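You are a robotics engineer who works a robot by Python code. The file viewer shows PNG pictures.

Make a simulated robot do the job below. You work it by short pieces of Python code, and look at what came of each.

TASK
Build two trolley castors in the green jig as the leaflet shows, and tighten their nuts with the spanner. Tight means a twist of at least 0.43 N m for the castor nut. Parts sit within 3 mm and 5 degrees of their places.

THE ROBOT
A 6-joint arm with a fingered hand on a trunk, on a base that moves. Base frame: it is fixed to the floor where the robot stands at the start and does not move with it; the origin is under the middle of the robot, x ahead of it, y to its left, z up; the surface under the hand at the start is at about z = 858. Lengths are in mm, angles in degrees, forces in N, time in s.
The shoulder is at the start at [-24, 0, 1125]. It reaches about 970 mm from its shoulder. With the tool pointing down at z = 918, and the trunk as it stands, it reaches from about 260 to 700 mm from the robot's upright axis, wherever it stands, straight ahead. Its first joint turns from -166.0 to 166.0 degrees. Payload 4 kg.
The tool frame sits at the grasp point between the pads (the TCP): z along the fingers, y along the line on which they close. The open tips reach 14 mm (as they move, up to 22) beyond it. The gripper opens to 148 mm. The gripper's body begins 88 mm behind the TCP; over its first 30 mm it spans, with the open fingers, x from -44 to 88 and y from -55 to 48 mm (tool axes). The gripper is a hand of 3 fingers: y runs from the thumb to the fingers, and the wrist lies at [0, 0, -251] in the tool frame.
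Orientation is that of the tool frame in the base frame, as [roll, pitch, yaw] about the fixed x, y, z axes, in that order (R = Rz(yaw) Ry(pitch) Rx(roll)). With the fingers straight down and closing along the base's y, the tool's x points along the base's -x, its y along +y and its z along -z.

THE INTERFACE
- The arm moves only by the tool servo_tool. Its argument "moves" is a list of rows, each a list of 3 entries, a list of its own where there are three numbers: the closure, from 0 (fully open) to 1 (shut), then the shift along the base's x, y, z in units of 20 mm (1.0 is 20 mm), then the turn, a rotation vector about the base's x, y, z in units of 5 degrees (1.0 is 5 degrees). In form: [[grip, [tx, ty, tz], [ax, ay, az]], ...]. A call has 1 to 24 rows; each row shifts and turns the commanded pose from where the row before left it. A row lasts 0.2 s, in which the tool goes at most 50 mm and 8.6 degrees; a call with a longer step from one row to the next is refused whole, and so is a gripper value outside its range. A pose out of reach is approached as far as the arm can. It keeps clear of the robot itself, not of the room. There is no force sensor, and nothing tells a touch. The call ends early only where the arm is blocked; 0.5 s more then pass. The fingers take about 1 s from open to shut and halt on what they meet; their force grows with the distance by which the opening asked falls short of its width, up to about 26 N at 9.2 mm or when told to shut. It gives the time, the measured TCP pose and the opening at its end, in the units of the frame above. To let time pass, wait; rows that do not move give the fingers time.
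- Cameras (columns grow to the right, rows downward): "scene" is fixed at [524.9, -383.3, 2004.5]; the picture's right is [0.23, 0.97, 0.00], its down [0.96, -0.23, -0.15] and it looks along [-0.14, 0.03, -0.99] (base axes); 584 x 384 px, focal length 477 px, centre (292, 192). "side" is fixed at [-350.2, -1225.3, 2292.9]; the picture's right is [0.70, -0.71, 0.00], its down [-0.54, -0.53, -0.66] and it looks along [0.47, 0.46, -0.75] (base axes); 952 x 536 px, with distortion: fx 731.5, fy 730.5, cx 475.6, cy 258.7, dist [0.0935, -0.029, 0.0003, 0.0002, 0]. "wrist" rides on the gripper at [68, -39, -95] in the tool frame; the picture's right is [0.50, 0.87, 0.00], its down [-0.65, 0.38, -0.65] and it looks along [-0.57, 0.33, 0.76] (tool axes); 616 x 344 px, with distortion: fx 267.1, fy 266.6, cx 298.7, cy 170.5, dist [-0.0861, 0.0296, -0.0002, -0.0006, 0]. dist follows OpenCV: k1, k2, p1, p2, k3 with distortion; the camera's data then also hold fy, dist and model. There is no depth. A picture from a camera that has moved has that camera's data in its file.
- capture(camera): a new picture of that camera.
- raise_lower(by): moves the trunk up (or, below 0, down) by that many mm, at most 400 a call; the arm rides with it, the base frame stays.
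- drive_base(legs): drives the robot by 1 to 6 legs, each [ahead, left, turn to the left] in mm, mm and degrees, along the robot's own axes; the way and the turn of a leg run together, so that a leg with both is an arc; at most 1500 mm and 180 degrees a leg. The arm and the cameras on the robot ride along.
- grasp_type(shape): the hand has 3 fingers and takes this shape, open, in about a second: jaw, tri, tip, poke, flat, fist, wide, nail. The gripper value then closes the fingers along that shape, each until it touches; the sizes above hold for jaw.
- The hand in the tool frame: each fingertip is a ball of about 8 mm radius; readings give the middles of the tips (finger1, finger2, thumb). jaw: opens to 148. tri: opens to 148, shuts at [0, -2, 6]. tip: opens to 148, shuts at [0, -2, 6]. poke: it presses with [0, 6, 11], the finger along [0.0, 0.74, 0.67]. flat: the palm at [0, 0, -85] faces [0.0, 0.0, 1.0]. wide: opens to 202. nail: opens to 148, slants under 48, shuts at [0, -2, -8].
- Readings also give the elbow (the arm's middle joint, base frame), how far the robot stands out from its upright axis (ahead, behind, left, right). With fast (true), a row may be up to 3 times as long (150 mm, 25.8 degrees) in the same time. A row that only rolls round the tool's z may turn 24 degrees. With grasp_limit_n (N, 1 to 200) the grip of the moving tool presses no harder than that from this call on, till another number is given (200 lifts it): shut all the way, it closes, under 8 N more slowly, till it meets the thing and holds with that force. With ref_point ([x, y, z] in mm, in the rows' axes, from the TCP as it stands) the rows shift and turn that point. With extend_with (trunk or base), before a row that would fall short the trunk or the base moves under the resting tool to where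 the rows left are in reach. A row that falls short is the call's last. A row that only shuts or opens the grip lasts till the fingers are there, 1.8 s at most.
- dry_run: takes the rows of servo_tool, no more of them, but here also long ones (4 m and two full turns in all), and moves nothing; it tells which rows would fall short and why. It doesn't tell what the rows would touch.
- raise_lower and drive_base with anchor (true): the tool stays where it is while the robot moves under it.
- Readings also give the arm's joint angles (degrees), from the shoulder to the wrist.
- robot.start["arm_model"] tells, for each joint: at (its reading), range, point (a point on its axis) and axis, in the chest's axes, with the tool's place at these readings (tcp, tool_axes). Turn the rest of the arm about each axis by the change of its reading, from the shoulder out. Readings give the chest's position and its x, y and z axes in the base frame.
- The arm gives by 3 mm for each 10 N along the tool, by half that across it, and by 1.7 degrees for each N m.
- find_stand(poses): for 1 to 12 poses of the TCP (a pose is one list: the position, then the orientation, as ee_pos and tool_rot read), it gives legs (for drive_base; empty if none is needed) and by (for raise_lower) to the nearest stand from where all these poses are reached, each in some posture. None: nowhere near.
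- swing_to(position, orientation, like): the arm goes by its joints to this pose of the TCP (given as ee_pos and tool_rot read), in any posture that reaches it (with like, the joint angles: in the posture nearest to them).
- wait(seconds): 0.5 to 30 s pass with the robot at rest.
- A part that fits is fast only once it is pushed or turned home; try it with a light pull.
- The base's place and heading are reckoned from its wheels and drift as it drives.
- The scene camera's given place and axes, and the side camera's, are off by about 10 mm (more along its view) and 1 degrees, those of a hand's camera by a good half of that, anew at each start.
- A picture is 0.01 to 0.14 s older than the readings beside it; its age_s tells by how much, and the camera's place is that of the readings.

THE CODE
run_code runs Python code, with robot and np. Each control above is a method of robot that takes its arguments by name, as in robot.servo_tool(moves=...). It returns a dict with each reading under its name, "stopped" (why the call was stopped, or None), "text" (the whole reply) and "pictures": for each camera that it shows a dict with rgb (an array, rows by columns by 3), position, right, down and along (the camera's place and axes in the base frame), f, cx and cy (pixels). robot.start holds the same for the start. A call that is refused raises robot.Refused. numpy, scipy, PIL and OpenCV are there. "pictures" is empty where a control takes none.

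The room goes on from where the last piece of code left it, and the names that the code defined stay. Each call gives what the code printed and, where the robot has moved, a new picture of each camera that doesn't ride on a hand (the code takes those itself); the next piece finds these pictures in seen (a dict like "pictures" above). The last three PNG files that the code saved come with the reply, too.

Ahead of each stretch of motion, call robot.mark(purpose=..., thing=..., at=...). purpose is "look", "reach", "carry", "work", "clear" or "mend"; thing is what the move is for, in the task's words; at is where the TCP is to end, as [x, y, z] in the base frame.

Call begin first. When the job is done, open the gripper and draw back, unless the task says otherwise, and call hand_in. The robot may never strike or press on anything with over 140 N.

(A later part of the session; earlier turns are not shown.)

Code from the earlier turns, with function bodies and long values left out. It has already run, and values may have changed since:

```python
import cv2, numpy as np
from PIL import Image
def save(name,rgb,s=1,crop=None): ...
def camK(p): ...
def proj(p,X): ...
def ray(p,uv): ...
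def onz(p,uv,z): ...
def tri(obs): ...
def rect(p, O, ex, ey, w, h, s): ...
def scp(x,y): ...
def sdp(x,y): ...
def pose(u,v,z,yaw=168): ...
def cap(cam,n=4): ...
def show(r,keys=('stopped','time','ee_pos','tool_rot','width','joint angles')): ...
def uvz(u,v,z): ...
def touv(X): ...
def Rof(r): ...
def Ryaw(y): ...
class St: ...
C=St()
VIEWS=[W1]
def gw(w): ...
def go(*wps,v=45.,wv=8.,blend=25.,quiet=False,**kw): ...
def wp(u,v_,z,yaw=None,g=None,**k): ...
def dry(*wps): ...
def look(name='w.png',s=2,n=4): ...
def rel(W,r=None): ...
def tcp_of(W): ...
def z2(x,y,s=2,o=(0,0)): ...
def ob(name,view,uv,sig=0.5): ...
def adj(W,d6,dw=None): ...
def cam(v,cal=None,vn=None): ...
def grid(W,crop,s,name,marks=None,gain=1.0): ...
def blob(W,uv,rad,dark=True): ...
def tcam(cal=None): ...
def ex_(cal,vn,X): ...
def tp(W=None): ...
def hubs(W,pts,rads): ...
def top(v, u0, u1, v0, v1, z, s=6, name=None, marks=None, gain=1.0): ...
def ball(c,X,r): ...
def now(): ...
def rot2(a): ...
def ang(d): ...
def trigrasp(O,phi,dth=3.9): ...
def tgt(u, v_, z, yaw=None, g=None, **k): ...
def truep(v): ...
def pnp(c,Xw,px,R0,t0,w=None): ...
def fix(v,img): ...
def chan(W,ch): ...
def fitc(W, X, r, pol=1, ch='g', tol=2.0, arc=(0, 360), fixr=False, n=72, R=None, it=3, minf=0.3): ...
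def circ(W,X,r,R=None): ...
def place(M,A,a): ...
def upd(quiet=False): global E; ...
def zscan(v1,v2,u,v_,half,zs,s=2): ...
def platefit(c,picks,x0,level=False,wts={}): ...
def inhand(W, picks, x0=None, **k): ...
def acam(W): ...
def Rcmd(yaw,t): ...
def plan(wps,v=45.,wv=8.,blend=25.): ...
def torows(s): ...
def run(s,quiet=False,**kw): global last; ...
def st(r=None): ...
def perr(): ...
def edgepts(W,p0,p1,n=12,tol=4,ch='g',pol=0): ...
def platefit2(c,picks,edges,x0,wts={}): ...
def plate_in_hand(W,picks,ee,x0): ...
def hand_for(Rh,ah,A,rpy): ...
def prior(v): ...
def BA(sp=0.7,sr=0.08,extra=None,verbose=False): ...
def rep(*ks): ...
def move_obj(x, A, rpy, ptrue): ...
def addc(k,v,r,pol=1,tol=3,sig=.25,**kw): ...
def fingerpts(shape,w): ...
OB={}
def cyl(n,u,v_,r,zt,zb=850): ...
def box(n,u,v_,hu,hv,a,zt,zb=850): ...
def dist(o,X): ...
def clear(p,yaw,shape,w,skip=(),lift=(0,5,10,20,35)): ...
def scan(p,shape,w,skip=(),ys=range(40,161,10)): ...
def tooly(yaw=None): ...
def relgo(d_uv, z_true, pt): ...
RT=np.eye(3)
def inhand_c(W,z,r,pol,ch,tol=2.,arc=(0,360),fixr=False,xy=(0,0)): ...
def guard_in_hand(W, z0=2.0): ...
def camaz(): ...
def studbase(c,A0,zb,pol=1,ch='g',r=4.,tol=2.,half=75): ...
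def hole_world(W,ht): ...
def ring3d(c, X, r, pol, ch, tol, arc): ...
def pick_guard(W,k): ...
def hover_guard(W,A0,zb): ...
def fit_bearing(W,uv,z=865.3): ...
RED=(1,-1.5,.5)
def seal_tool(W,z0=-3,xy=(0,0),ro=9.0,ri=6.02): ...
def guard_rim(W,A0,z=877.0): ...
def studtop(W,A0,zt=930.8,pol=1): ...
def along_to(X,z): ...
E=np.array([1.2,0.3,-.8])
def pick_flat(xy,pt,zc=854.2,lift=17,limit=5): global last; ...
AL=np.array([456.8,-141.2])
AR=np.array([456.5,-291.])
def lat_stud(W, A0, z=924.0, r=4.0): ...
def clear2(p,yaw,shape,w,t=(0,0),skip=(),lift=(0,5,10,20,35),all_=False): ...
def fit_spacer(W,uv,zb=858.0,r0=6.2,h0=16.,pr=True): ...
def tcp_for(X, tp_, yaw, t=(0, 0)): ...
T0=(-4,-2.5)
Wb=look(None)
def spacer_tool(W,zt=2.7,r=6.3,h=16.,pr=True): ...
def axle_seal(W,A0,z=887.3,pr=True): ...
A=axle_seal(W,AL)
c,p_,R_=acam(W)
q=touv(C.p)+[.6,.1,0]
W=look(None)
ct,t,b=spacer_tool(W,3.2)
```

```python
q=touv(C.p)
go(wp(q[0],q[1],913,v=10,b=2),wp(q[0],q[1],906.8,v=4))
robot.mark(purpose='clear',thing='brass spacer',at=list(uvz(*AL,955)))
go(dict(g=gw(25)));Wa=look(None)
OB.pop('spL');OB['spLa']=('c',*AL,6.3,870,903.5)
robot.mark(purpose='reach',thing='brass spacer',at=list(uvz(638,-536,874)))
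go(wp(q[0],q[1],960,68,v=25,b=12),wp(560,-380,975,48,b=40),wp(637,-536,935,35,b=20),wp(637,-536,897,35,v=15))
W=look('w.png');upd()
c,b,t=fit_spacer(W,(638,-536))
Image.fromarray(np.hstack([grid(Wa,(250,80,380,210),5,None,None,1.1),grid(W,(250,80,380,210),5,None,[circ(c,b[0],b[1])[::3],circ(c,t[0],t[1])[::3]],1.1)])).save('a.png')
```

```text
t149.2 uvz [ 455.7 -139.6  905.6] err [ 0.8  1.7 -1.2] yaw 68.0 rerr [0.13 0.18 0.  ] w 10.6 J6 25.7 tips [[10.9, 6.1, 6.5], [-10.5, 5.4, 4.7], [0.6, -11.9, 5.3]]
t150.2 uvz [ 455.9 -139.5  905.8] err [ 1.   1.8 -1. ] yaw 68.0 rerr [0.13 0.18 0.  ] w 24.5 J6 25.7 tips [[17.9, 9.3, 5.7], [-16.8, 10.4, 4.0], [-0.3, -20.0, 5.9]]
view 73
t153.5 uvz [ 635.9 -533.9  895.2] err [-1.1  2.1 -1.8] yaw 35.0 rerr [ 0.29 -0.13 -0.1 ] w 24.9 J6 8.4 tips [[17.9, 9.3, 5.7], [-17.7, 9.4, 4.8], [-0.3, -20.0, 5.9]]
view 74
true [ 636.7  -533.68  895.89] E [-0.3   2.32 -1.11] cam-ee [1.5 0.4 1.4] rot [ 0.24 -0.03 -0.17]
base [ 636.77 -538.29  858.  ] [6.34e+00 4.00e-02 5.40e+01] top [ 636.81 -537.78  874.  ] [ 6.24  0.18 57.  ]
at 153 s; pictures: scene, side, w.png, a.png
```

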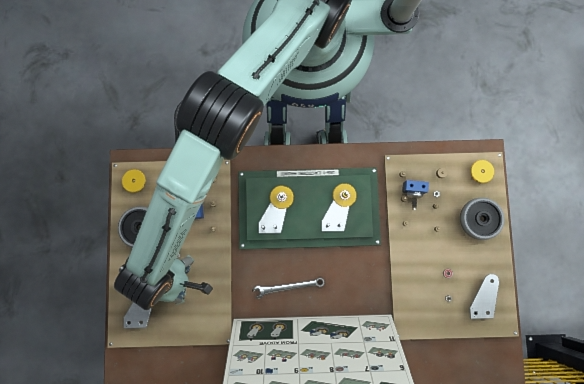

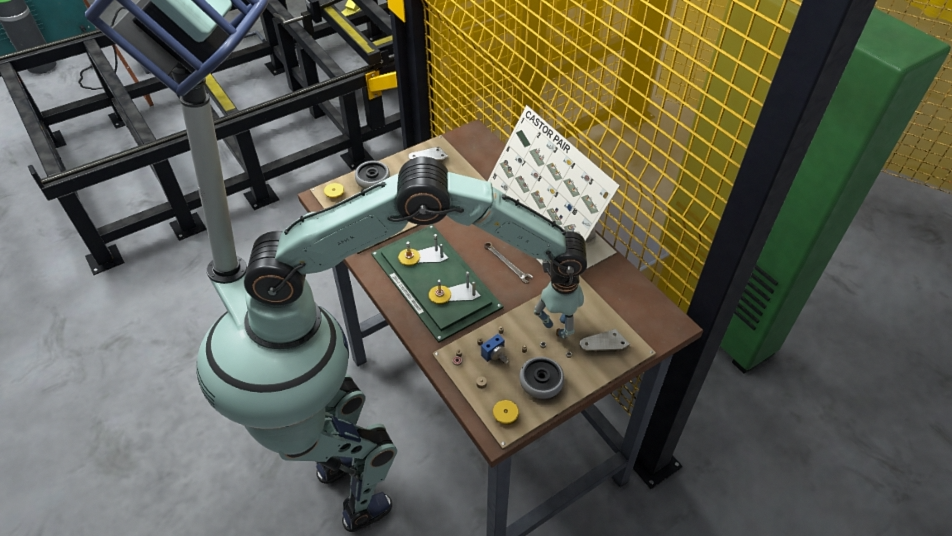

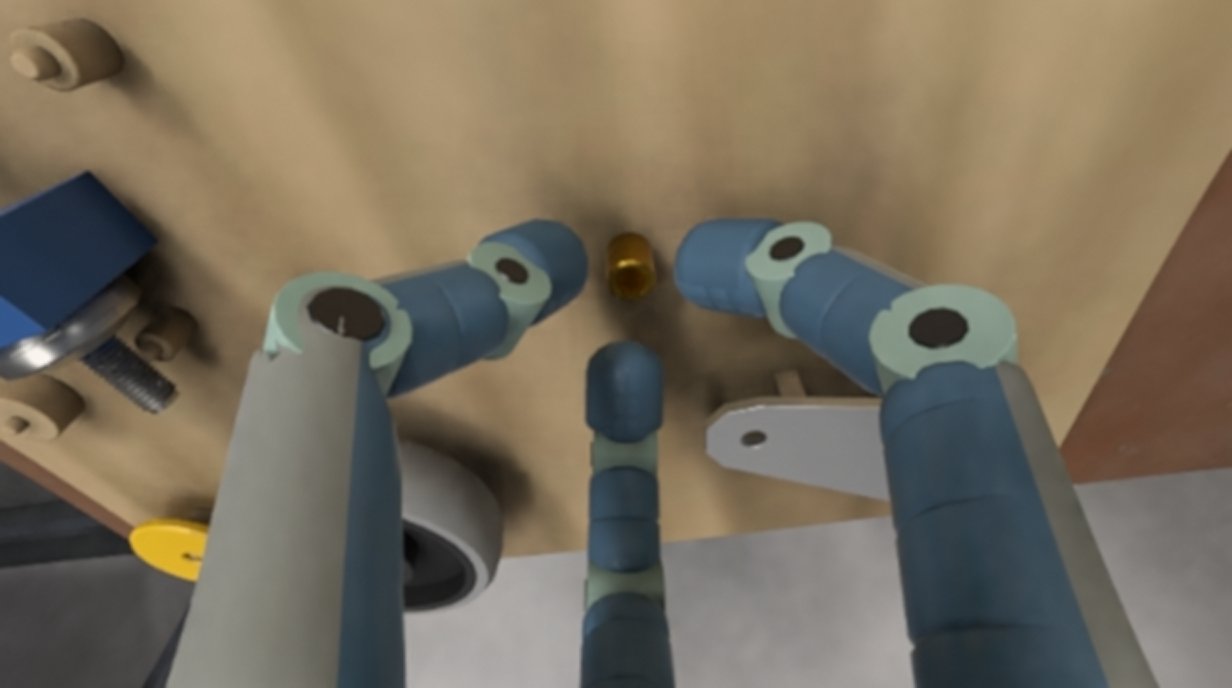

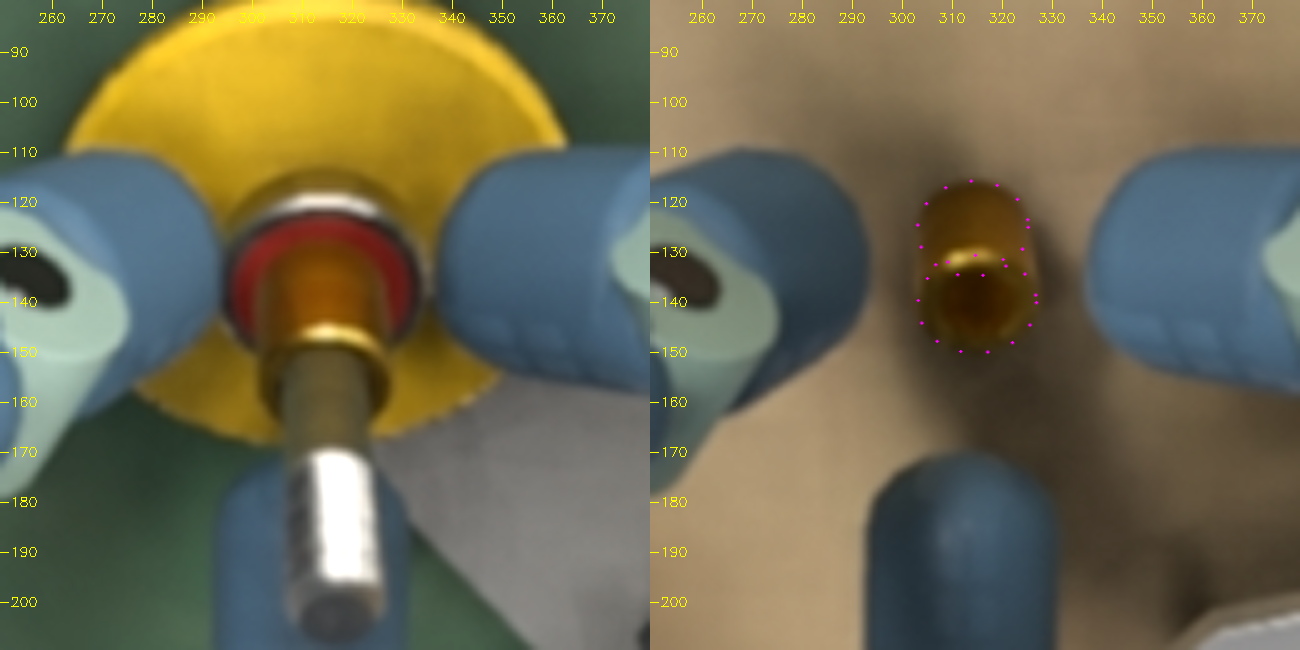

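```python
q=touv(C.p)+[0,-3.6,0]
go(wp(q[0],q[1],889,v=5,b=2),wp(q[0],q[1],876,v=4),quiet=True);Wa=look(None);upd()
c,b,t=fit_spacer(Wa,(636.8,-538.1));d=touv(b[0])[:2]-(touv(C.p)+E)[:2];print('off',d)
if np.linalg.norm(d)<2.2:
    go(dict(g=gw(9)));Wb=look(None)
    robot.mark(purpose='carry',thing='brass spacer',at=list(uvz(*AR,906)))
    go(wp(q[0],q[1],882,v=3,b=.1),wp(q[0],q[1],897,v=8));Wc=look(None)
    Image.fromarray(np.hstack([grid(W,(275,100,355,200),5,None,None,1.3) for W in(Wa,Wb,Wc)])).save('a.png')
else: grid(Wa,(250,80,380,210),5,'a.png',None,1.1)
```

```text
view 75
true [ 638.7  -539.36  875.38] E [ 1.7   0.24 -0.62] cam-ee [ 1.4  2.1 -0.8] rot [ 0.23 -0.11 -0.2 ]
base [ 638.04 -537.33  858.  ] [ 5.66  0.05 49.  ] top [ 638.06 -536.41  874.  ] [ 4.5   0.11 57.  ]
off [-0.65245549  2.0288334 ]
t156.2 uvz [ 637.9 -540.5  875.8] err [ 0.9 -0.9 -0.2] yaw 35.0 rerr [ 0.22 -0.21 -0.1 ] w 11.6 J6 7.9 tips [[8.9, 6.0, 5.3], [-10.7, 6.5, 3.7], [-0.1, -12.8, 3.8]]
view 76
t157.4 uvz [ 638.1 -540.   896.4] err [ 1.1 -0.4 -0.6] yaw 35.0 rerr [ 0.22 -0.21 -0.2 ] w 11.4 J6 8.0 tips [[9.7, 5.2, 4.3], [-11.6, 6.9, 5.4], [-0.1, -12.8, 3.8]]
view 77
at 157 s; pictures: scene, side, a.png
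```

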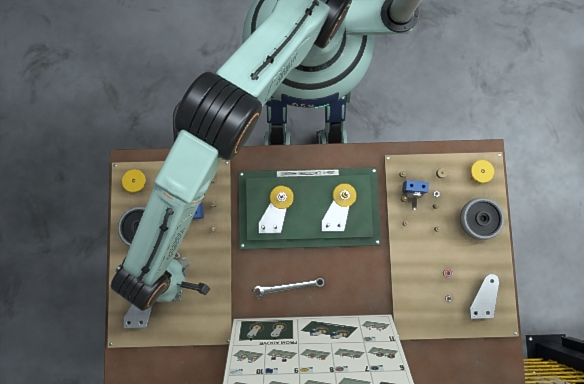

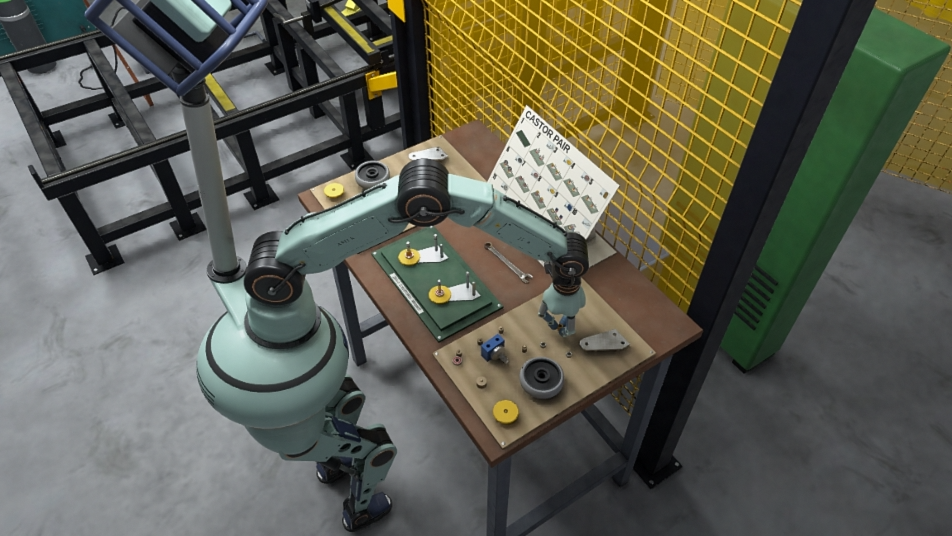

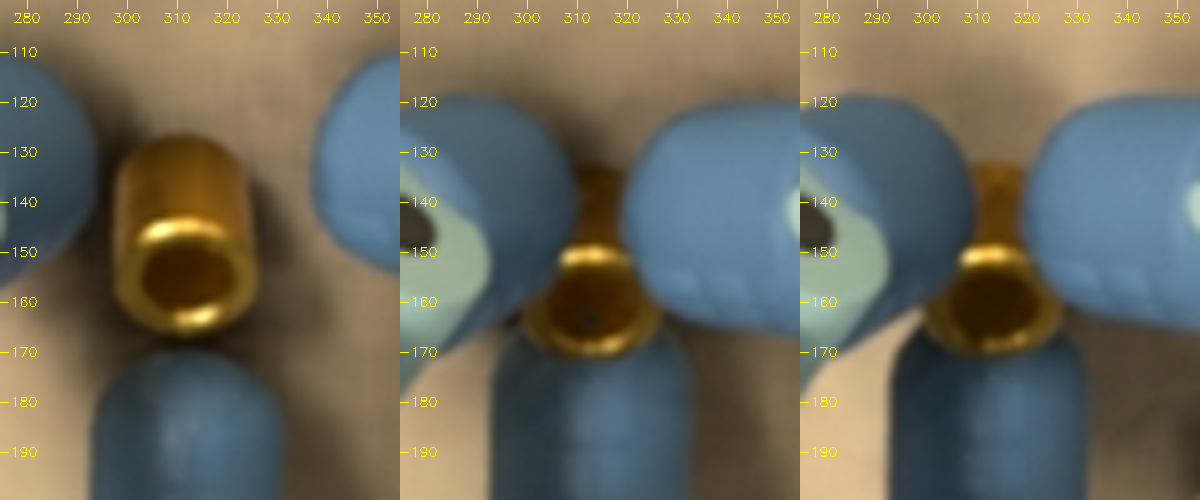

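```python
OB.pop('spR',None)
go(wp(615,-505,955,40,b=30),wp(475,-318,972,58,b=18),wp(AR[0]-1.2,AR[1],960,60,v=12))
W=look(None);upd();ct,t,b=spacer_tool(W,1.3);A=axle_seal(W,AR)
c,p_,R_=acam(W)
print('spacer base',hole_world(W,b),'d',A-hole_world(W,b)[0][:2],studtop(W,A))
grid(W,(250,60,380,190),6,'a.png',[circ(c,uvz(*A,930.5),3.1)[::3],circ(c,uvz(*A,887.3),9)[::2],circ(ct,t,6.3,RT)[::2],circ(ct,b,6.3,RT)[::2]],1.1);
```

```text
t159.8 uvz [ 457.  -290.5  957.6] err [ 1.7  0.5 -2.4] yaw 60.0 rerr [-0.06  0.13 -0.  ] w 11.4 J6 2.4 tips [[9.7, 5.2, 4.3], [-11.6, 6.9, 5.4], [-0.1, -12.8, 3.8]]
view 78
true [ 457.48 -291.03  957.47] E [ 2.18 -0.03 -2.53] cam-ee [ 0.9 -1.  -0.3] rot [0.17 0.11 0.07]
top [-1.32  0.18  1.3 ] [ 0.1 44. ] base [-1.71  0.85 17.3 ] [ 0.13 28.  ]
seal [ 456.91 -291.19  887.3 ] [9.05e+00 5.00e-02 5.60e+01] [ 456.85 -291.07  887.3 ] [ 6.    0.07 48.  ]
spacer base (array([ 457.72652892, -292.86611757,  940.16758685]), array([ 457.48476858, -291.03084323,  957.47350554])) d [-0.84704379  1.73510734] (array([ 457.39444429, -290.87109538]), 0.16368358212519918)
at 160 s; pictures: scene, side, a.png
```

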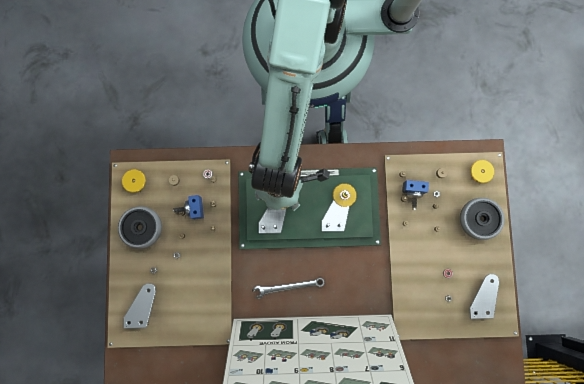

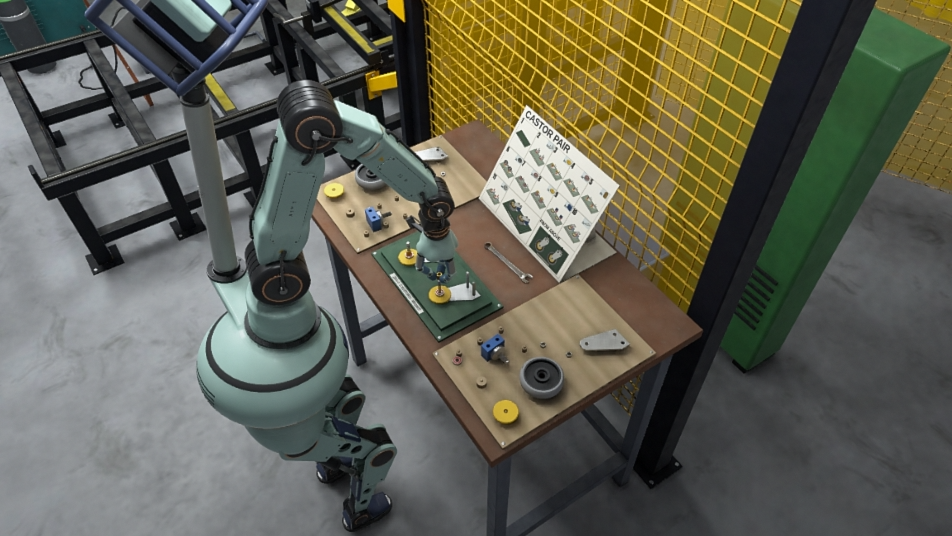

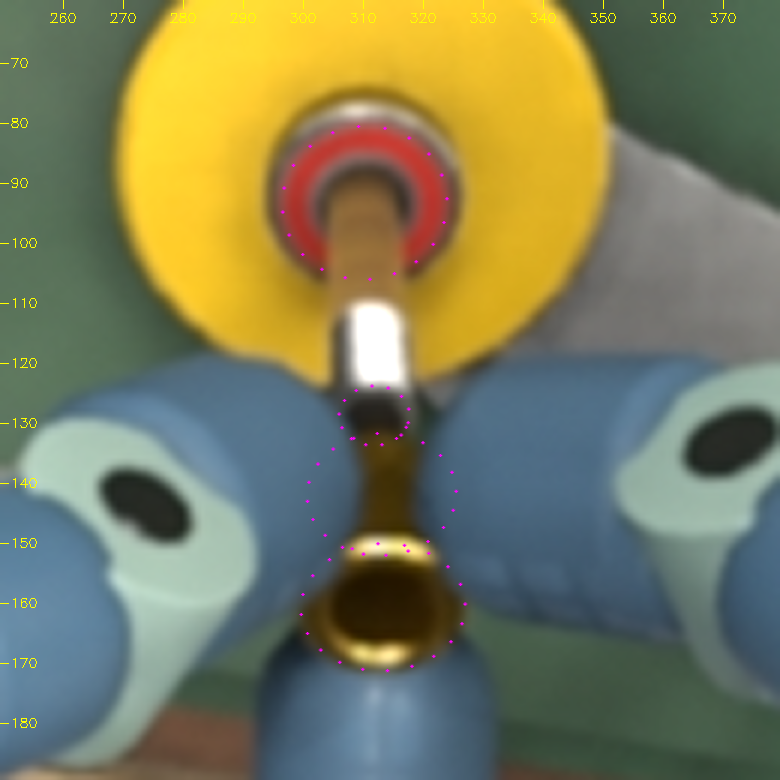

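```python
q=touv(C.p)+[0,1.2,0]
go(wp(q[0],q[1],953,v=4))
W=look(None);upd();ct,t,b=spacer_tool(W,1.3);A=axle_seal(W,AR)
c,p_,R_=acam(W);bb=np.r_[(t[:2]+b[:2])/2,b[2]]
d=A-hole_world(W,bb)[0][:2];print('spacer base',hole_world(W,bb),'d',d)
grid(W,(250,60,380,190),6,'a.png',[circ(c,uvz(*A,930.5),3.1)[::3],circ(c,uvz(*A,887.3),9)[::2],circ(ct,t,6.3,RT)[::2],circ(ct,b,6.3,RT)[::2]],1.1);
```

```text
t160.6 uvz [ 457.1 -289.7  952.3] err [ 1.8  0.1 -0.7] yaw 60.0 rerr [-0.06  0.13 -0.  ] w 11.4 J6 2.5 tips [[9.7, 5.2, 4.3], [-11.6, 6.9, 5.4], [-0.1, -12.8, 3.8]]
view 79
true [ 457.65 -289.29  952.06] E [ 2.35  0.51 -0.94] cam-ee [ 1.2  0.8 -0.5] rot [0.19 0.1  0.08]
top [-1.31  0.23  1.3 ] [ 0.12 44.  ] base [ 2.17  3.71 17.3 ] [ 0.05 23.  ]
seal [ 457.23 -291.44  887.3 ] [ 9.05  0.06 56.  ] [ 457.22 -291.3   887.3 ] [ 6.07  0.06 48.  ]
spacer base (array([ 459.624986  , -289.43625625,  934.75283619]), array([ 457.65397283, -289.28973641,  952.05706178])) d [-2.39994605 -1.93351737]
at 161 s; pictures: scene, side, a.png
```

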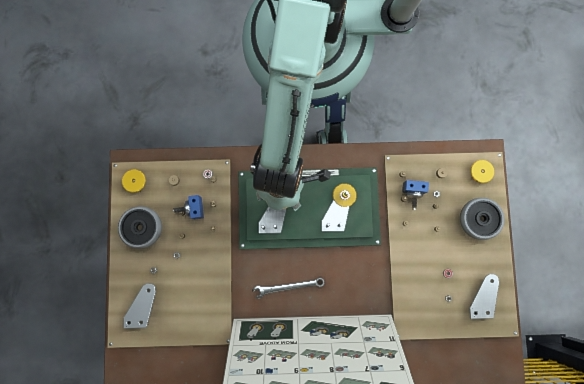

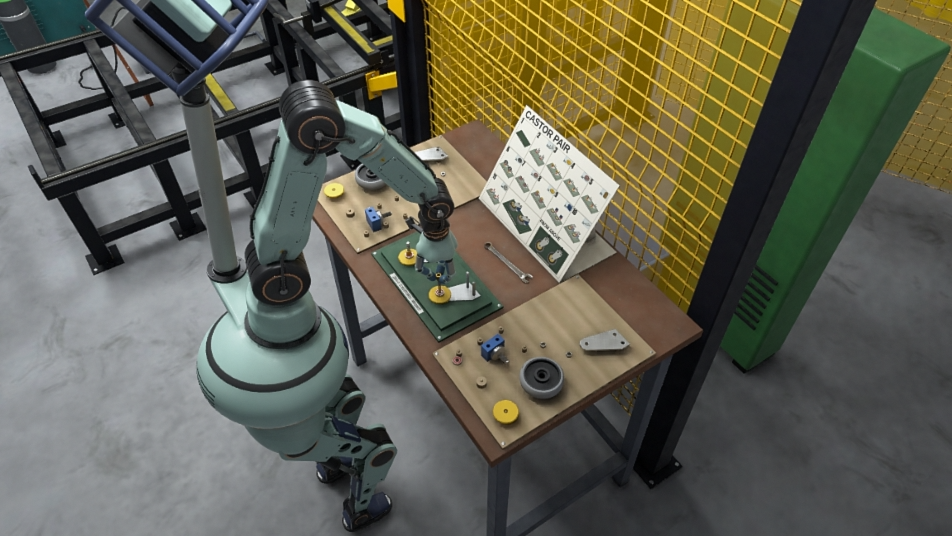

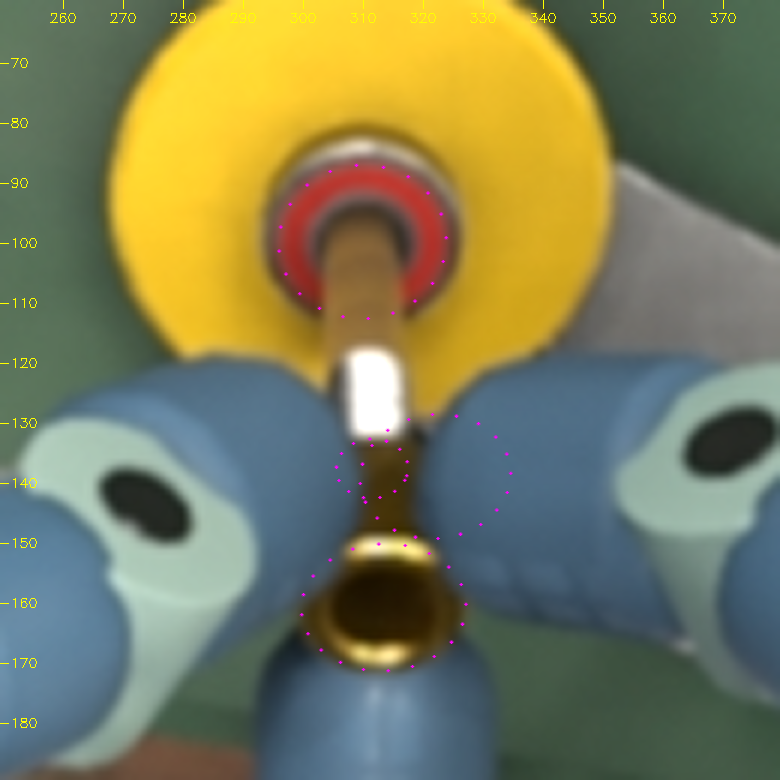

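```python
q=touv(C.p)+[0,-.2,0]
go(wp(q[0],q[1],937,v=3));W=look(None);upd();ct,t,b=spacer_tool(W,1.3)
grid(W,(250,80,380,190),6,'a.png',None,1.1);
```

```text
t162.0 uvz [ 456.  -287.8  937.2] err [0.7 2.2 0.2] yaw 60.0 rerr [-0.03  0.22 -0.  ] w 11.4 J6 2.2 tips [[9.7, 5.2, 4.3], [-11.6, 6.9, 5.4], [-0.1, -12.8, 3.8]]
view 80
true [ 456.46 -288.09  936.84] E [ 1.16  1.91 -0.16] cam-ee [ 1.  -0.6 -0.7] rot [0.19 0.21 0.03]
top [-1.45  0.18  1.3 ] [ 0.11 44.  ] base [-1.09  0.34 17.3 ] [ 0.2 28. ]
at 162 s; pictures: scene, side, a.png
```

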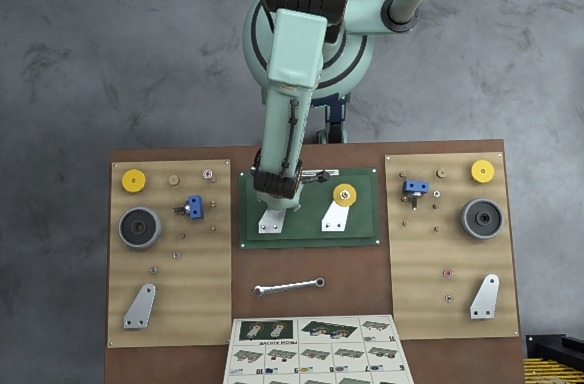

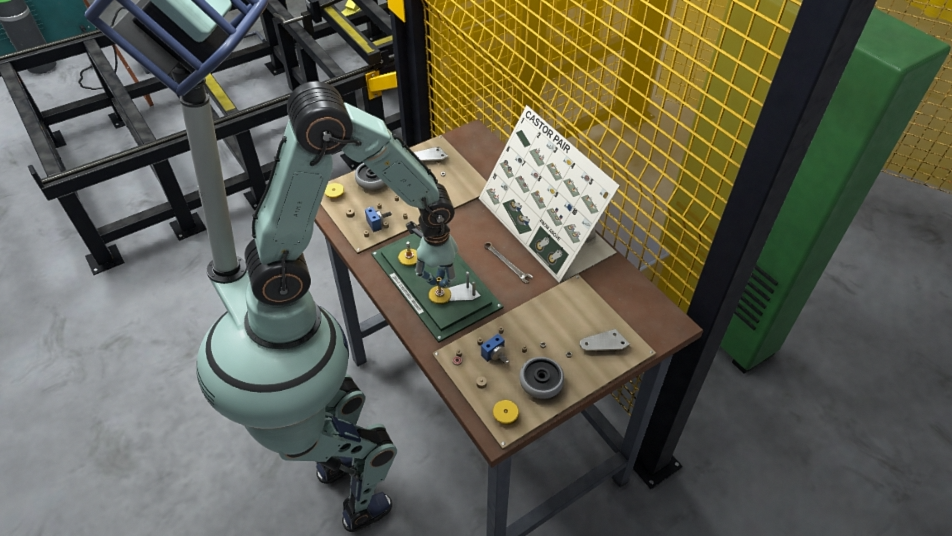

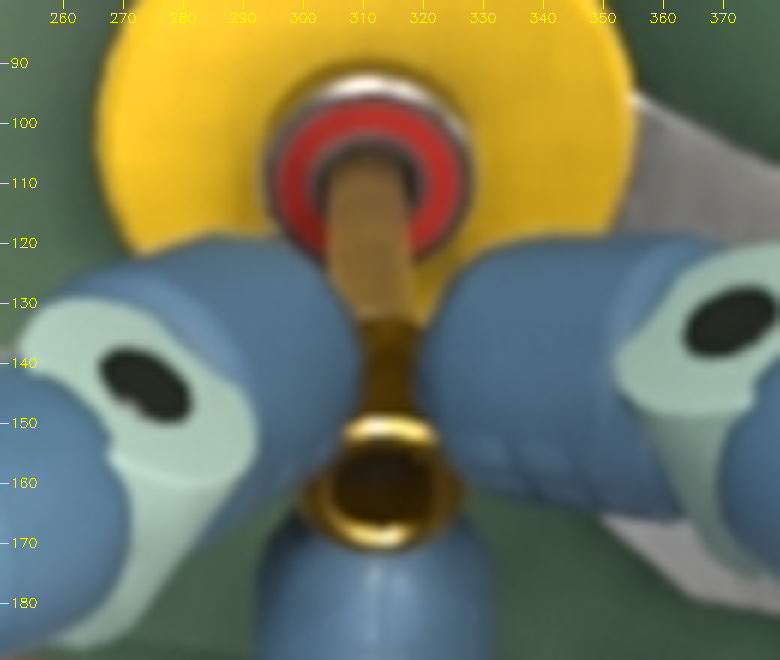

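```python
q=touv(C.p)
go(wp(q[0],q[1],911,v=10,b=2),wp(q[0],q[1],905,v=4))
robot.mark(purpose='clear',thing='brass spacer',at=list(uvz(*AR,960)))
go(dict(g=gw(25)));Wa=look(None)
grid(Wa,(250,80,380,210),5,'a.png',None,1.1)
OB['spRa']=('c',*AR,6.3,870,903.5)
print({k:OB[k] for k in ['whL','whR','blR','blRs','blRf','cpR','cpL','y1','y4']})
scan((519,-623,884),'jaw',118,skip=('whR',),ys=range(20,101,10))
scan((519,183,884),'jaw',118,skip=('whL',),ys=range(20,101,10))
scan((*AR,900),'jaw',112,skip=('Ra','spRa','sR','gR'),ys=range(20,101,10))
scan((*AL,900),'jaw',112,skip=('La','spLa','sL','gL'),ys=range(20,101,10))
```

```text
t163.3 uvz [ 456.6 -288.8  904.3] err [ 1.3  1.2 -0.7] yaw 60.0 rerr [-0.03  0.22 -0.  ] w 11.4 J6 1.6 tips [[8.8, 5.0, 4.6], [-11.6, 6.9, 5.4], [0.0, -10.3, 4.9]]
t164.4 uvz [ 456.4 -288.4  904.4] err [ 1.1  1.6 -0.6] yaw 60.0 rerr [-0.03  0.22 -0.  ] w 25.2 J6 1.6 tips [[17.9, 10.0, 5.2], [-17.8, 9.8, 6.3], [0.2, -19.7, 5.9]]
view 81
{'whL': ('c', 519, 183, 48, 850, 896), 'whR': ('c', 519, -623, 48, 850, 896), 'blR': ('b', 472, -493, 26, 12, 5, 850, 899), 'blRs': ('b', 478, -527, 5, 22, 5, 872, 884), 'blRf': ('b', 474, -510, 17, 6, 5, 850, 896), 'cpR': ('b', 700, -620, 52, 28, -15, 850, 879), 'cpL': ('b', 700, 180, 52, 28, -15, 850, 879), 'y1': ('c', 405, -644, 28, 872, 877), 'y4': ('c', 404, 195, 28, 872, 877)}
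(519, -623, 884) [(20, 6.0, 'blRs'), (30, 12.5, 'blRs'), (40, 22.4, 'blRs'), (50, 31.1, 'nR2'), (60, 25.2, 'nR1'), (70, 18.9, 'y1'), (80, 13.2, 'y1'), (90, 11.5, 'y1'), (100, 14.3, 'y1')]
(519, 183, 884) [(20, 32.2, 'peg3'), (30, 29.3, 'peg3'), (40, 31.1, 'y4'), (50, 21.5, 'y4'), (60, 14.5, 'y4'), (70, 11.3, 'y4'), (80, 12.5, 'y4'), (90, 17.9, 'y4'), (100, 26.5, 'y4')]
(np.float64(456.5), np.float64(-291.0), 900) [(20, 3.9, 'Rl'), (30, 15.7, 'Rl'), (40, 27.2, 'Rl'), (50, 38.5, 'Rl'), (60, 47.9, 'Rs'), (70, 36.5, 'Rs'), (80, 24.6, 'Rs'), (90, 13.4, 'Rs'), (100, 4.4, 'Rs')]
(np.float64(456.8), np.float64(-141.2), 900) [(20, 3.8, 'Ll'), (30, 15.7, 'Ll'), (40, 27.2, 'Ll'), (50, 38.4, 'Ll'), (60, 47.5, 'Ls'), (70, 36.0, 'Ls'), (80, 24.2, 'Ls'), (90, 12.9, 'Ls'), (100, 3.9, 'Ls')]
at 164 s; pictures: scene, side, a.png
```

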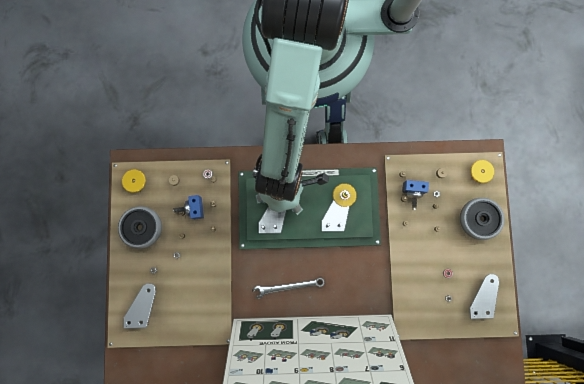

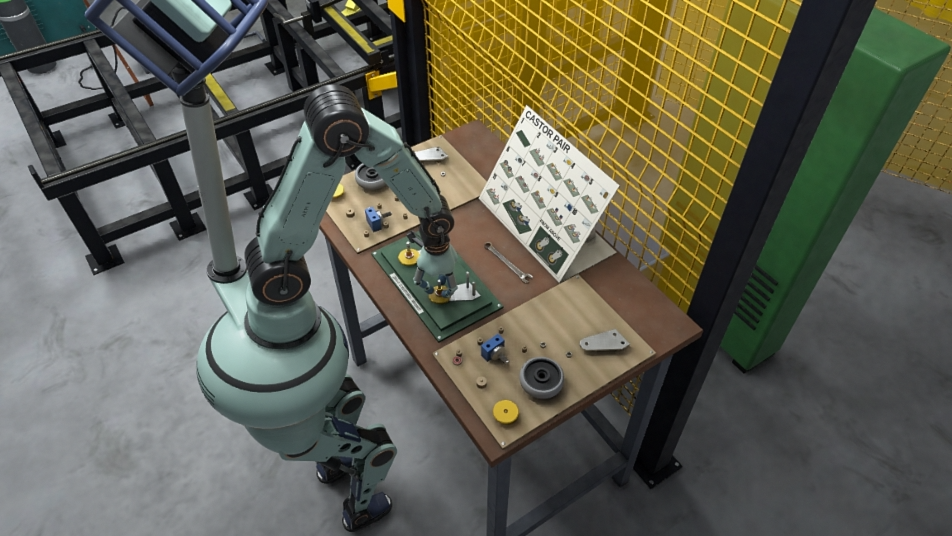

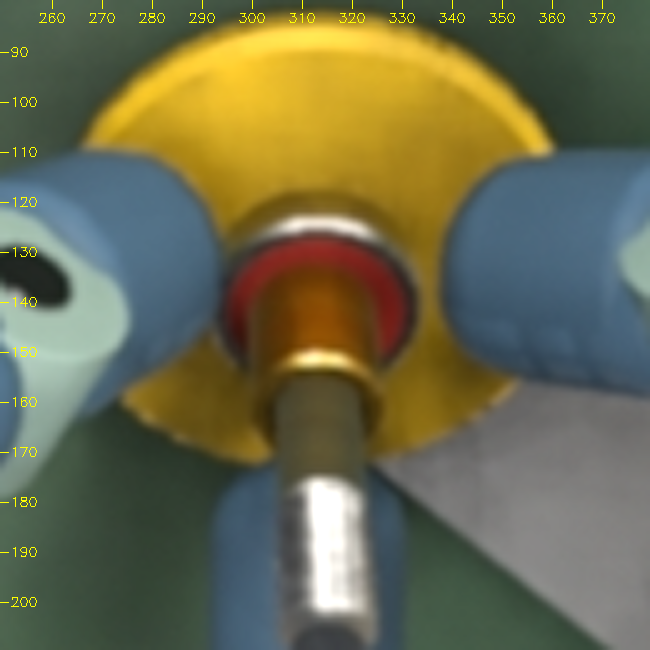

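```python
q=touv(C.p)
robot.mark(purpose='reach',thing='wheel',at=list(uvz(519,-623,884)))
go(wp(q[0],q[1],958,60,gw(25),v=25,b=12),wp(490,-460,972,57,gw(90),b=40),wp(519,-623,950,55,gw(122),b=15),wp(519,-623,922,55,gw(122),v=15))
W=look('w.png');upd()
c,p_,R_=acam(W)
top(c,459,579,-683,-563,890,7,'a.png',[(519,-623,48),(519,-623,11)],1.5);
```

```text
t167.2 uvz [ 521.2 -622.3  924.6] err [2.2 0.7 2.6] yaw 55.0 rerr [0.3 0.2 0.2] w 121.4 J6 -27.3 tips [[58.5, 34.0, 6.7], [-60.5, 33.7, 6.3], [0.5, -68.9, 5.9]]
view 82
true [ 520.94 -621.65  924.79] E [1.94 1.35 2.79] cam-ee [-0.6  1.3  0.4] rot [0.23 0.08 0.15]
at 167 s; pictures: scene, side, w.png, a.png
```

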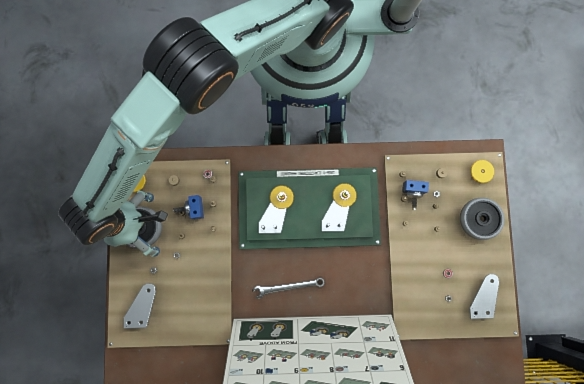

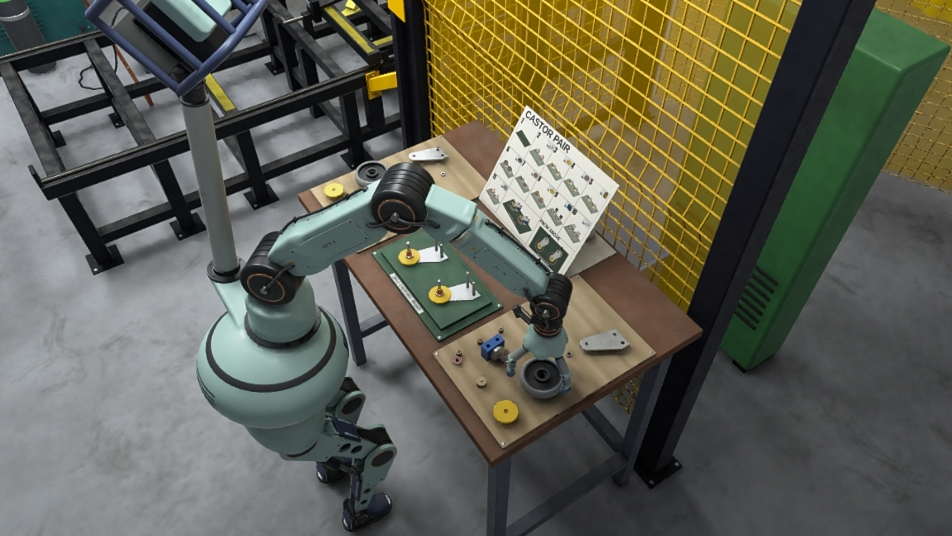

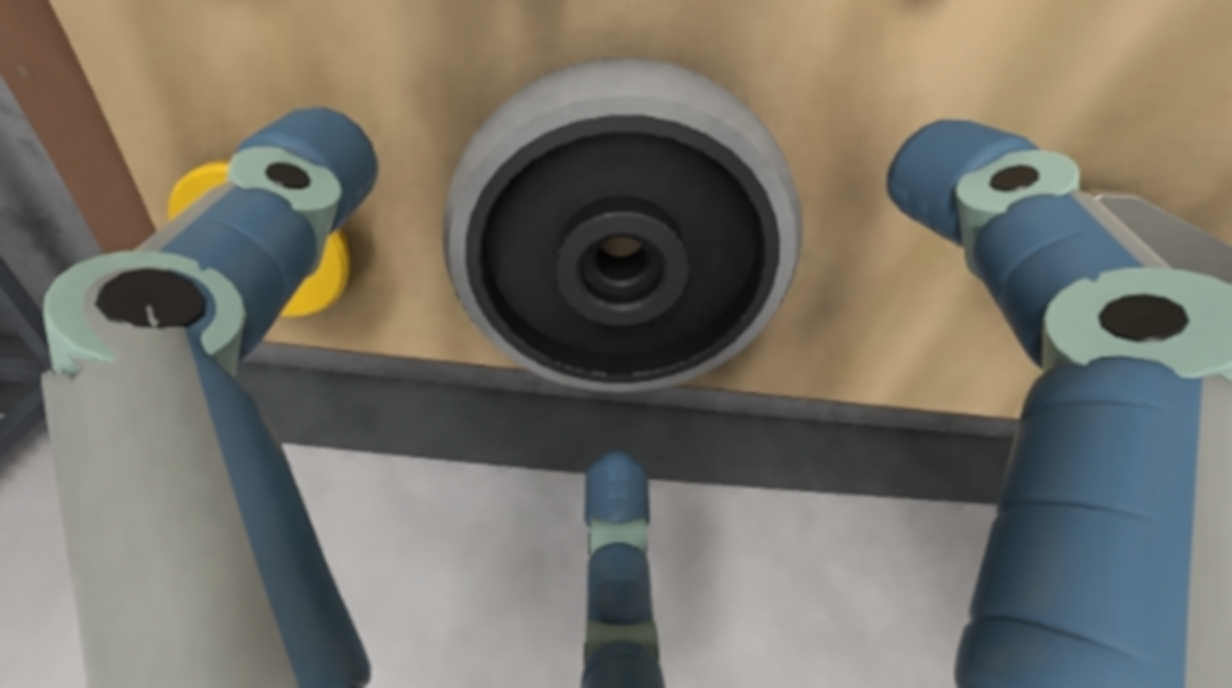

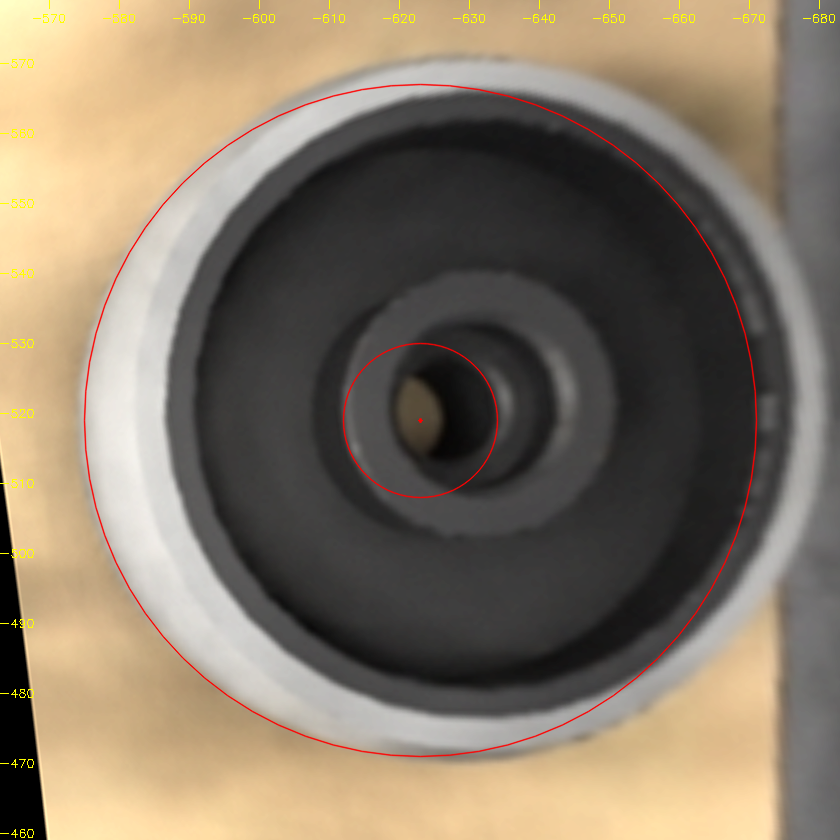

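```python
P=uvz(521,-628,893);o=[]
for i,W_ in enumerate(VIEWS):
    if 'r' not in W_: continue
    c=cam(i);K=camK(c);d=np.linalg.norm(K[3]-P);q=proj(c,P)
    if d<400 and 30<q[0]<586 and 30<q[1]<324 and (P-K[3])@np.array(W_['along'])>0.4*d:o.append((i,int(d),q.round().astype(int).tolist()))
print(o)
W=VIEWS[82];c,p_,R_=acam(W)
for z in(887,890,893,896):
    f=fitc(c,uvz(521.3,-631.3+(z-890)*.67,z),44.5*(1020-z)/130,1,'g',2.5);print(z,touv(f[0]).round(2),np.round(f[1:],2))
tiles=[]
for i,d,q in o[:: max(1,len(o)//8)][:8]:
    x0=int(np.clip(q[0]-70,0,616-140));y0=int(np.clip(q[1]-50,0,344-100));a=grid(VIEWS[i],(x0,y0,x0+140,y0+100),2.5,None,None,1.3);cv2.putText(a,str(i),(150,240),0,.8,(255,0,0),2);tiles.append(a)
while len(tiles)%4: tiles.append(tiles[0]*0)
Image.fromarray(np.vstack([np.hstack(tiles[i:i+4]) for i in range(0,len(tiles),4)])).save('a.png')
```

```text
[(8, 299, [63, 192]), (37, 237, [315, 281]), (41, 265, [260, 319]), (74, 233, [189, 275]), (75, 223, [174, 301]), (76, 222, [174, 301]), (77, 230, [184, 272]), (82, 151, [311, 135])]
887 [ 521.64 -633.47  887.  ] [4.59e+01 5.00e-02 7.20e+01]
890 [ 521.27 -631.51  890.  ] [4.486e+01 5.000e-02 7.200e+01]
893 [ 520.89 -629.55  893.  ] [4.382e+01 5.000e-02 7.200e+01]
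896 [ 520.51 -627.59  896.  ] [4.278e+01 4.000e-02 7.200e+01]
at 167 s; pictures: a.png
```

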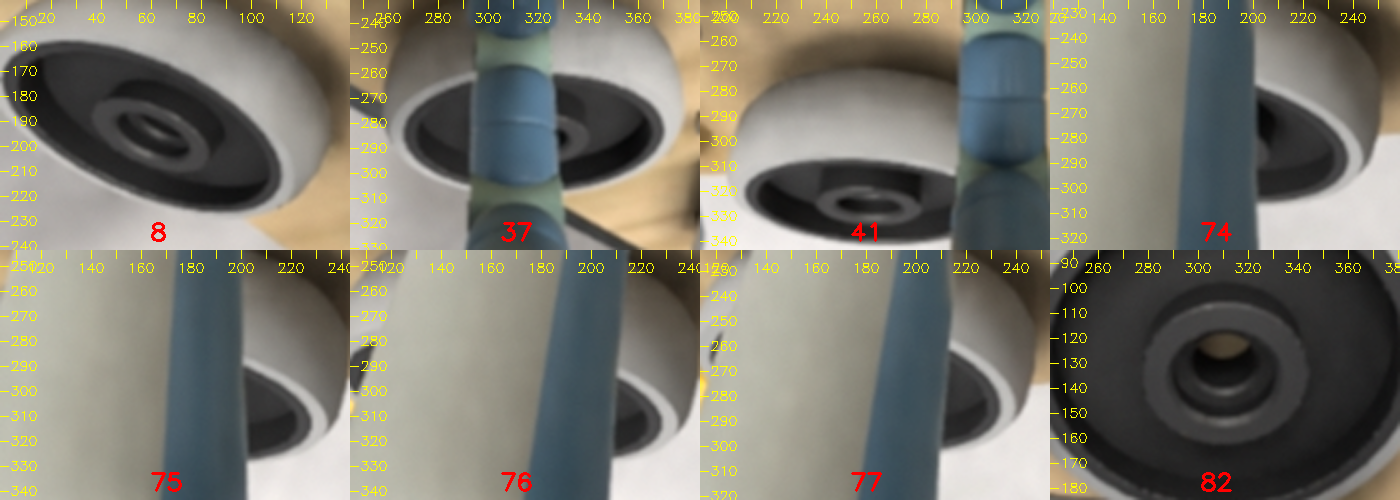

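```python
for z in(887,890,893,896):
    r=44.86-(z-890)*.346;X0=uvz(521.27-(z-890)*.127,-631.5+(z-890)*.654,z);print(z,touv(X0).round(1),round(r,1))
    for i in (8,37,41,74):
        f=fitc(cam(i),X0,r,1,'g',6,fixr=True);print('    ',i,touv(f[0]-X0).round(1),np.round(f[2:],2))
```

```text
887 [ 521.7 -633.5  887. ] 45.9
     8 [  6.1 -13.6   0. ] [ 0.22 66.  ]
     37 [-2.3  1.1  0. ] [ 1.53 42.  ]
     41 [8.5 1.4 0. ] [ 1.21 42.  ]
     74 [-0.  -0.3  0. ] [ 1.4 51. ]
890 [ 521.3 -631.5  890. ] 44.9
     8 [  5.1 -10.3   0. ] [ 0.19 68.  ]
     37 [ 5.5 -4.8  0. ] [ 1.03 39.  ]
     41 [ 3.  -2.7  0. ] [ 1.2 37. ]
     74 [ 1. -2.  0.] [ 1.18 53.  ]
893 [ 520.9 -629.5  893. ] 43.8
     8 [ 3.8 -7.   0. ] [ 0.12 69.  ]
     37 [11.1 -2.1  0. ] [ 0.65 59.  ]
     41 [-4.6 -2.8  0. ] [ 1.12 44.  ]
     74 [-0.4 -1.8  0. ] [ 1.25 50.  ]
896 [ 520.5 -627.6  896. ] 42.8
     8 [ 2.5 -3.8  0. ] [ 0.11 70.  ]
     37 [ 5.6 -1.2  0. ] [ 0.49 59.  ]
     41 [ -5.5 -10.1   0. ] [ 0.4 56. ]
     74 [-1.4 -4.7  0. ] [ 1.56 50.  ]
at 167 s; pictures: none, as the robot has not moved
```

```python
q=touv(C.p)+[-.5,-2.8,0]
go(wp(q[0],q[1],908,v=8,b=3),wp(q[0],q[1],889,v=7),quiet=True);Wa=look(None);upd()
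c,p_,R_=acam(Wa);f=fitc(c,uvz(520,-625.2,899.7),41.5,1,'g',3);print(touv(f[0]).round(2),np.round(f[1:],2))
go(dict(g=gw(94)));Wb=look(None)
robot.mark(purpose='carry',thing='wheel',at=list(uvz(*AR,900)))
go(wp(q[0],q[1],897,v=4,b=.1),wp(q[0],q[1],915,v=9));Wc=look('w.png')
def wheel_tool(W,z0=-10.,r=41.5,pr=True):
    ct=tcam();ct['rgb']=W['rgb'];Cc=camK(ct)[3];X=np.array([0,0,z0])
    for i in range(3):
        X,r_,e,n=fitc(ct,X,r,1,'g',3 if i==0 else 1.5,R=RT);X=Cc+(X-Cc)*r/r_
    if pr:print('wheel in hand',X.round(2),round(e,2),n)
    return X
for W_ in (Wa,Wb,Wc): wheel_tool(W_)
```

```text
view 83
true [ 519.35 -623.6   889.06] E [0.85 2.2  0.06] cam-ee [ 0.4  1.5 -0.9] rot [0.27 0.02 0.21]
[ 520.11 -624.53  899.7 ] [4.174e+01 4.000e-02 7.200e+01]
t169.9 uvz [ 519.1 -624.9  889.3] err [0.6 0.9 0.3] yaw 55.0 rerr [0.26 0.11 0.2 ] w 93.7 J6 -27.9 tips [[47.0, 26.0, 6.4], [-47.3, 25.1, 5.7], [-0.2, -55.9, 7.2]]
view 84
t171.2 uvz [ 520.3 -624.4  915.7] err [1.8 1.4 0.7] yaw 55.0 rerr [0.26 0.11 0.2 ] w 95.2 J6 -27.6 tips [[46.5, 25.9, 5.9], [-47.1, 26.9, 5.9], [0.4, -56.4, 5.9]]
view 85
wheel in hand [ -0.1    0.72 -11.3 ] 0.08 72
wheel in hand [  0.61  -1.68 -11.9 ] 0.24 72
wheel in hand [  0.96   0.68 -10.1 ] 0.35 56
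at 171 s; pictures: scene, side, w.png
```

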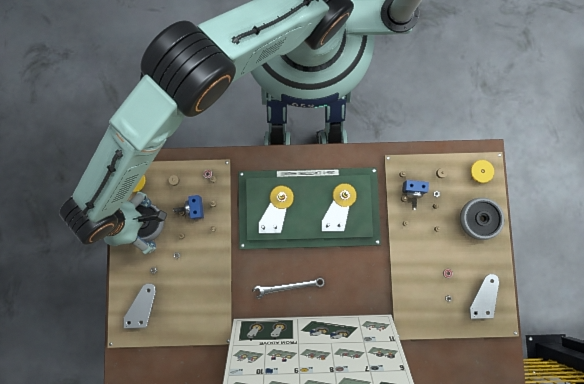

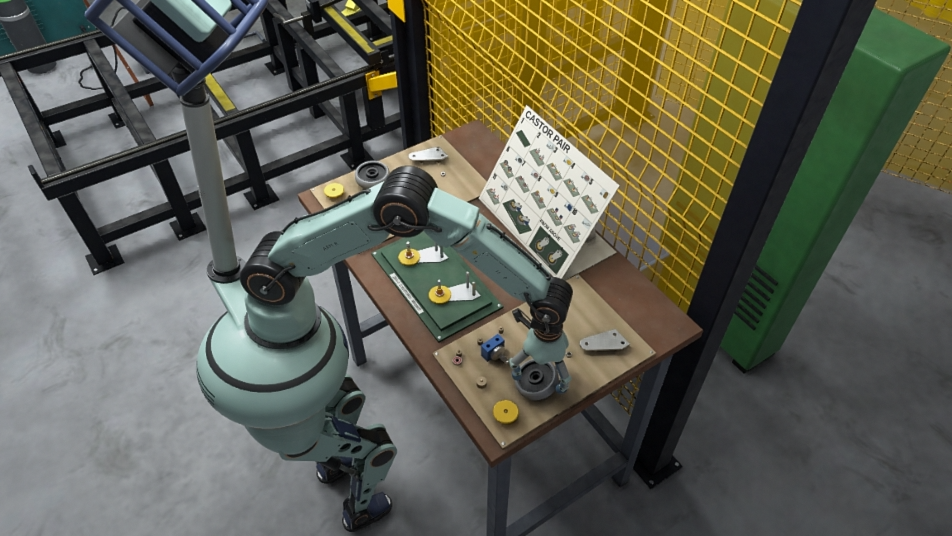

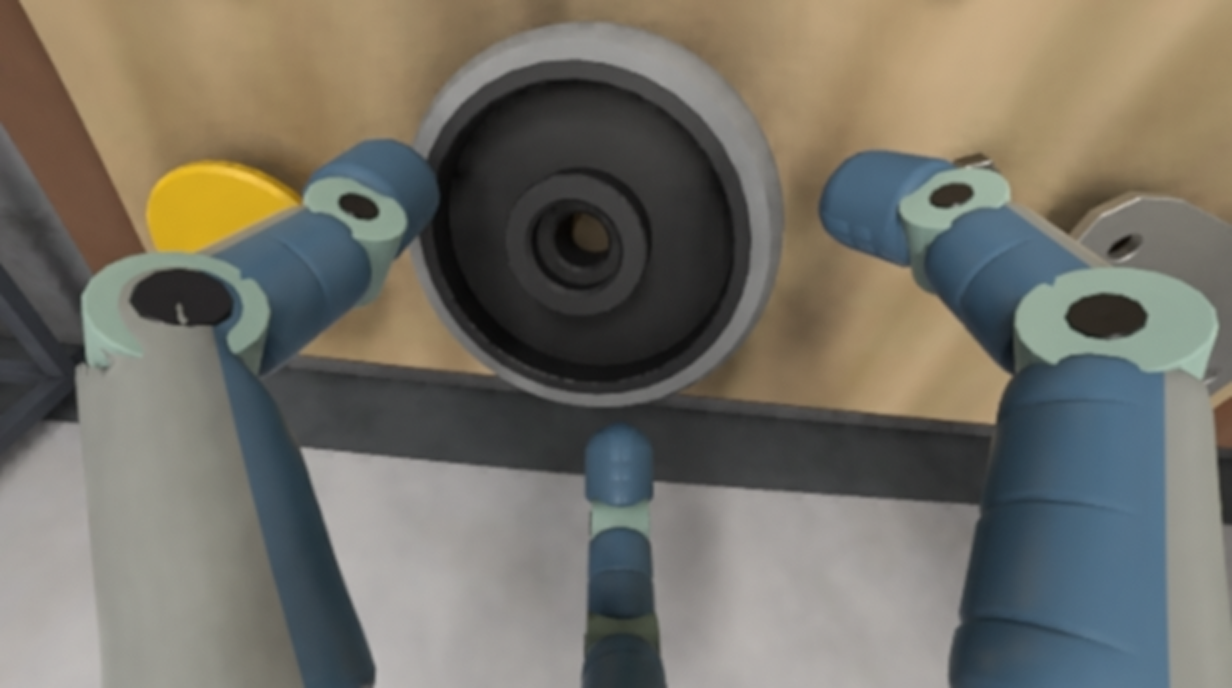

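```python
Wd=look(None)
Image.fromarray(np.vstack([np.hstack([grid(W,(160,0,460,240),2.4,None,None,1.3) for W in ws]) for ws in((Wa,Wb),(Wc,Wd))])).save('a.png')
D=cap('side',6);S_=cap('scene',6)
Image.fromarray(np.hstack([grid(D,(490,335,600,425),7,None,None,1.2)])).save('b.png')
```

```text
view 86
at 171 s; pictures: a.png, b.png
```

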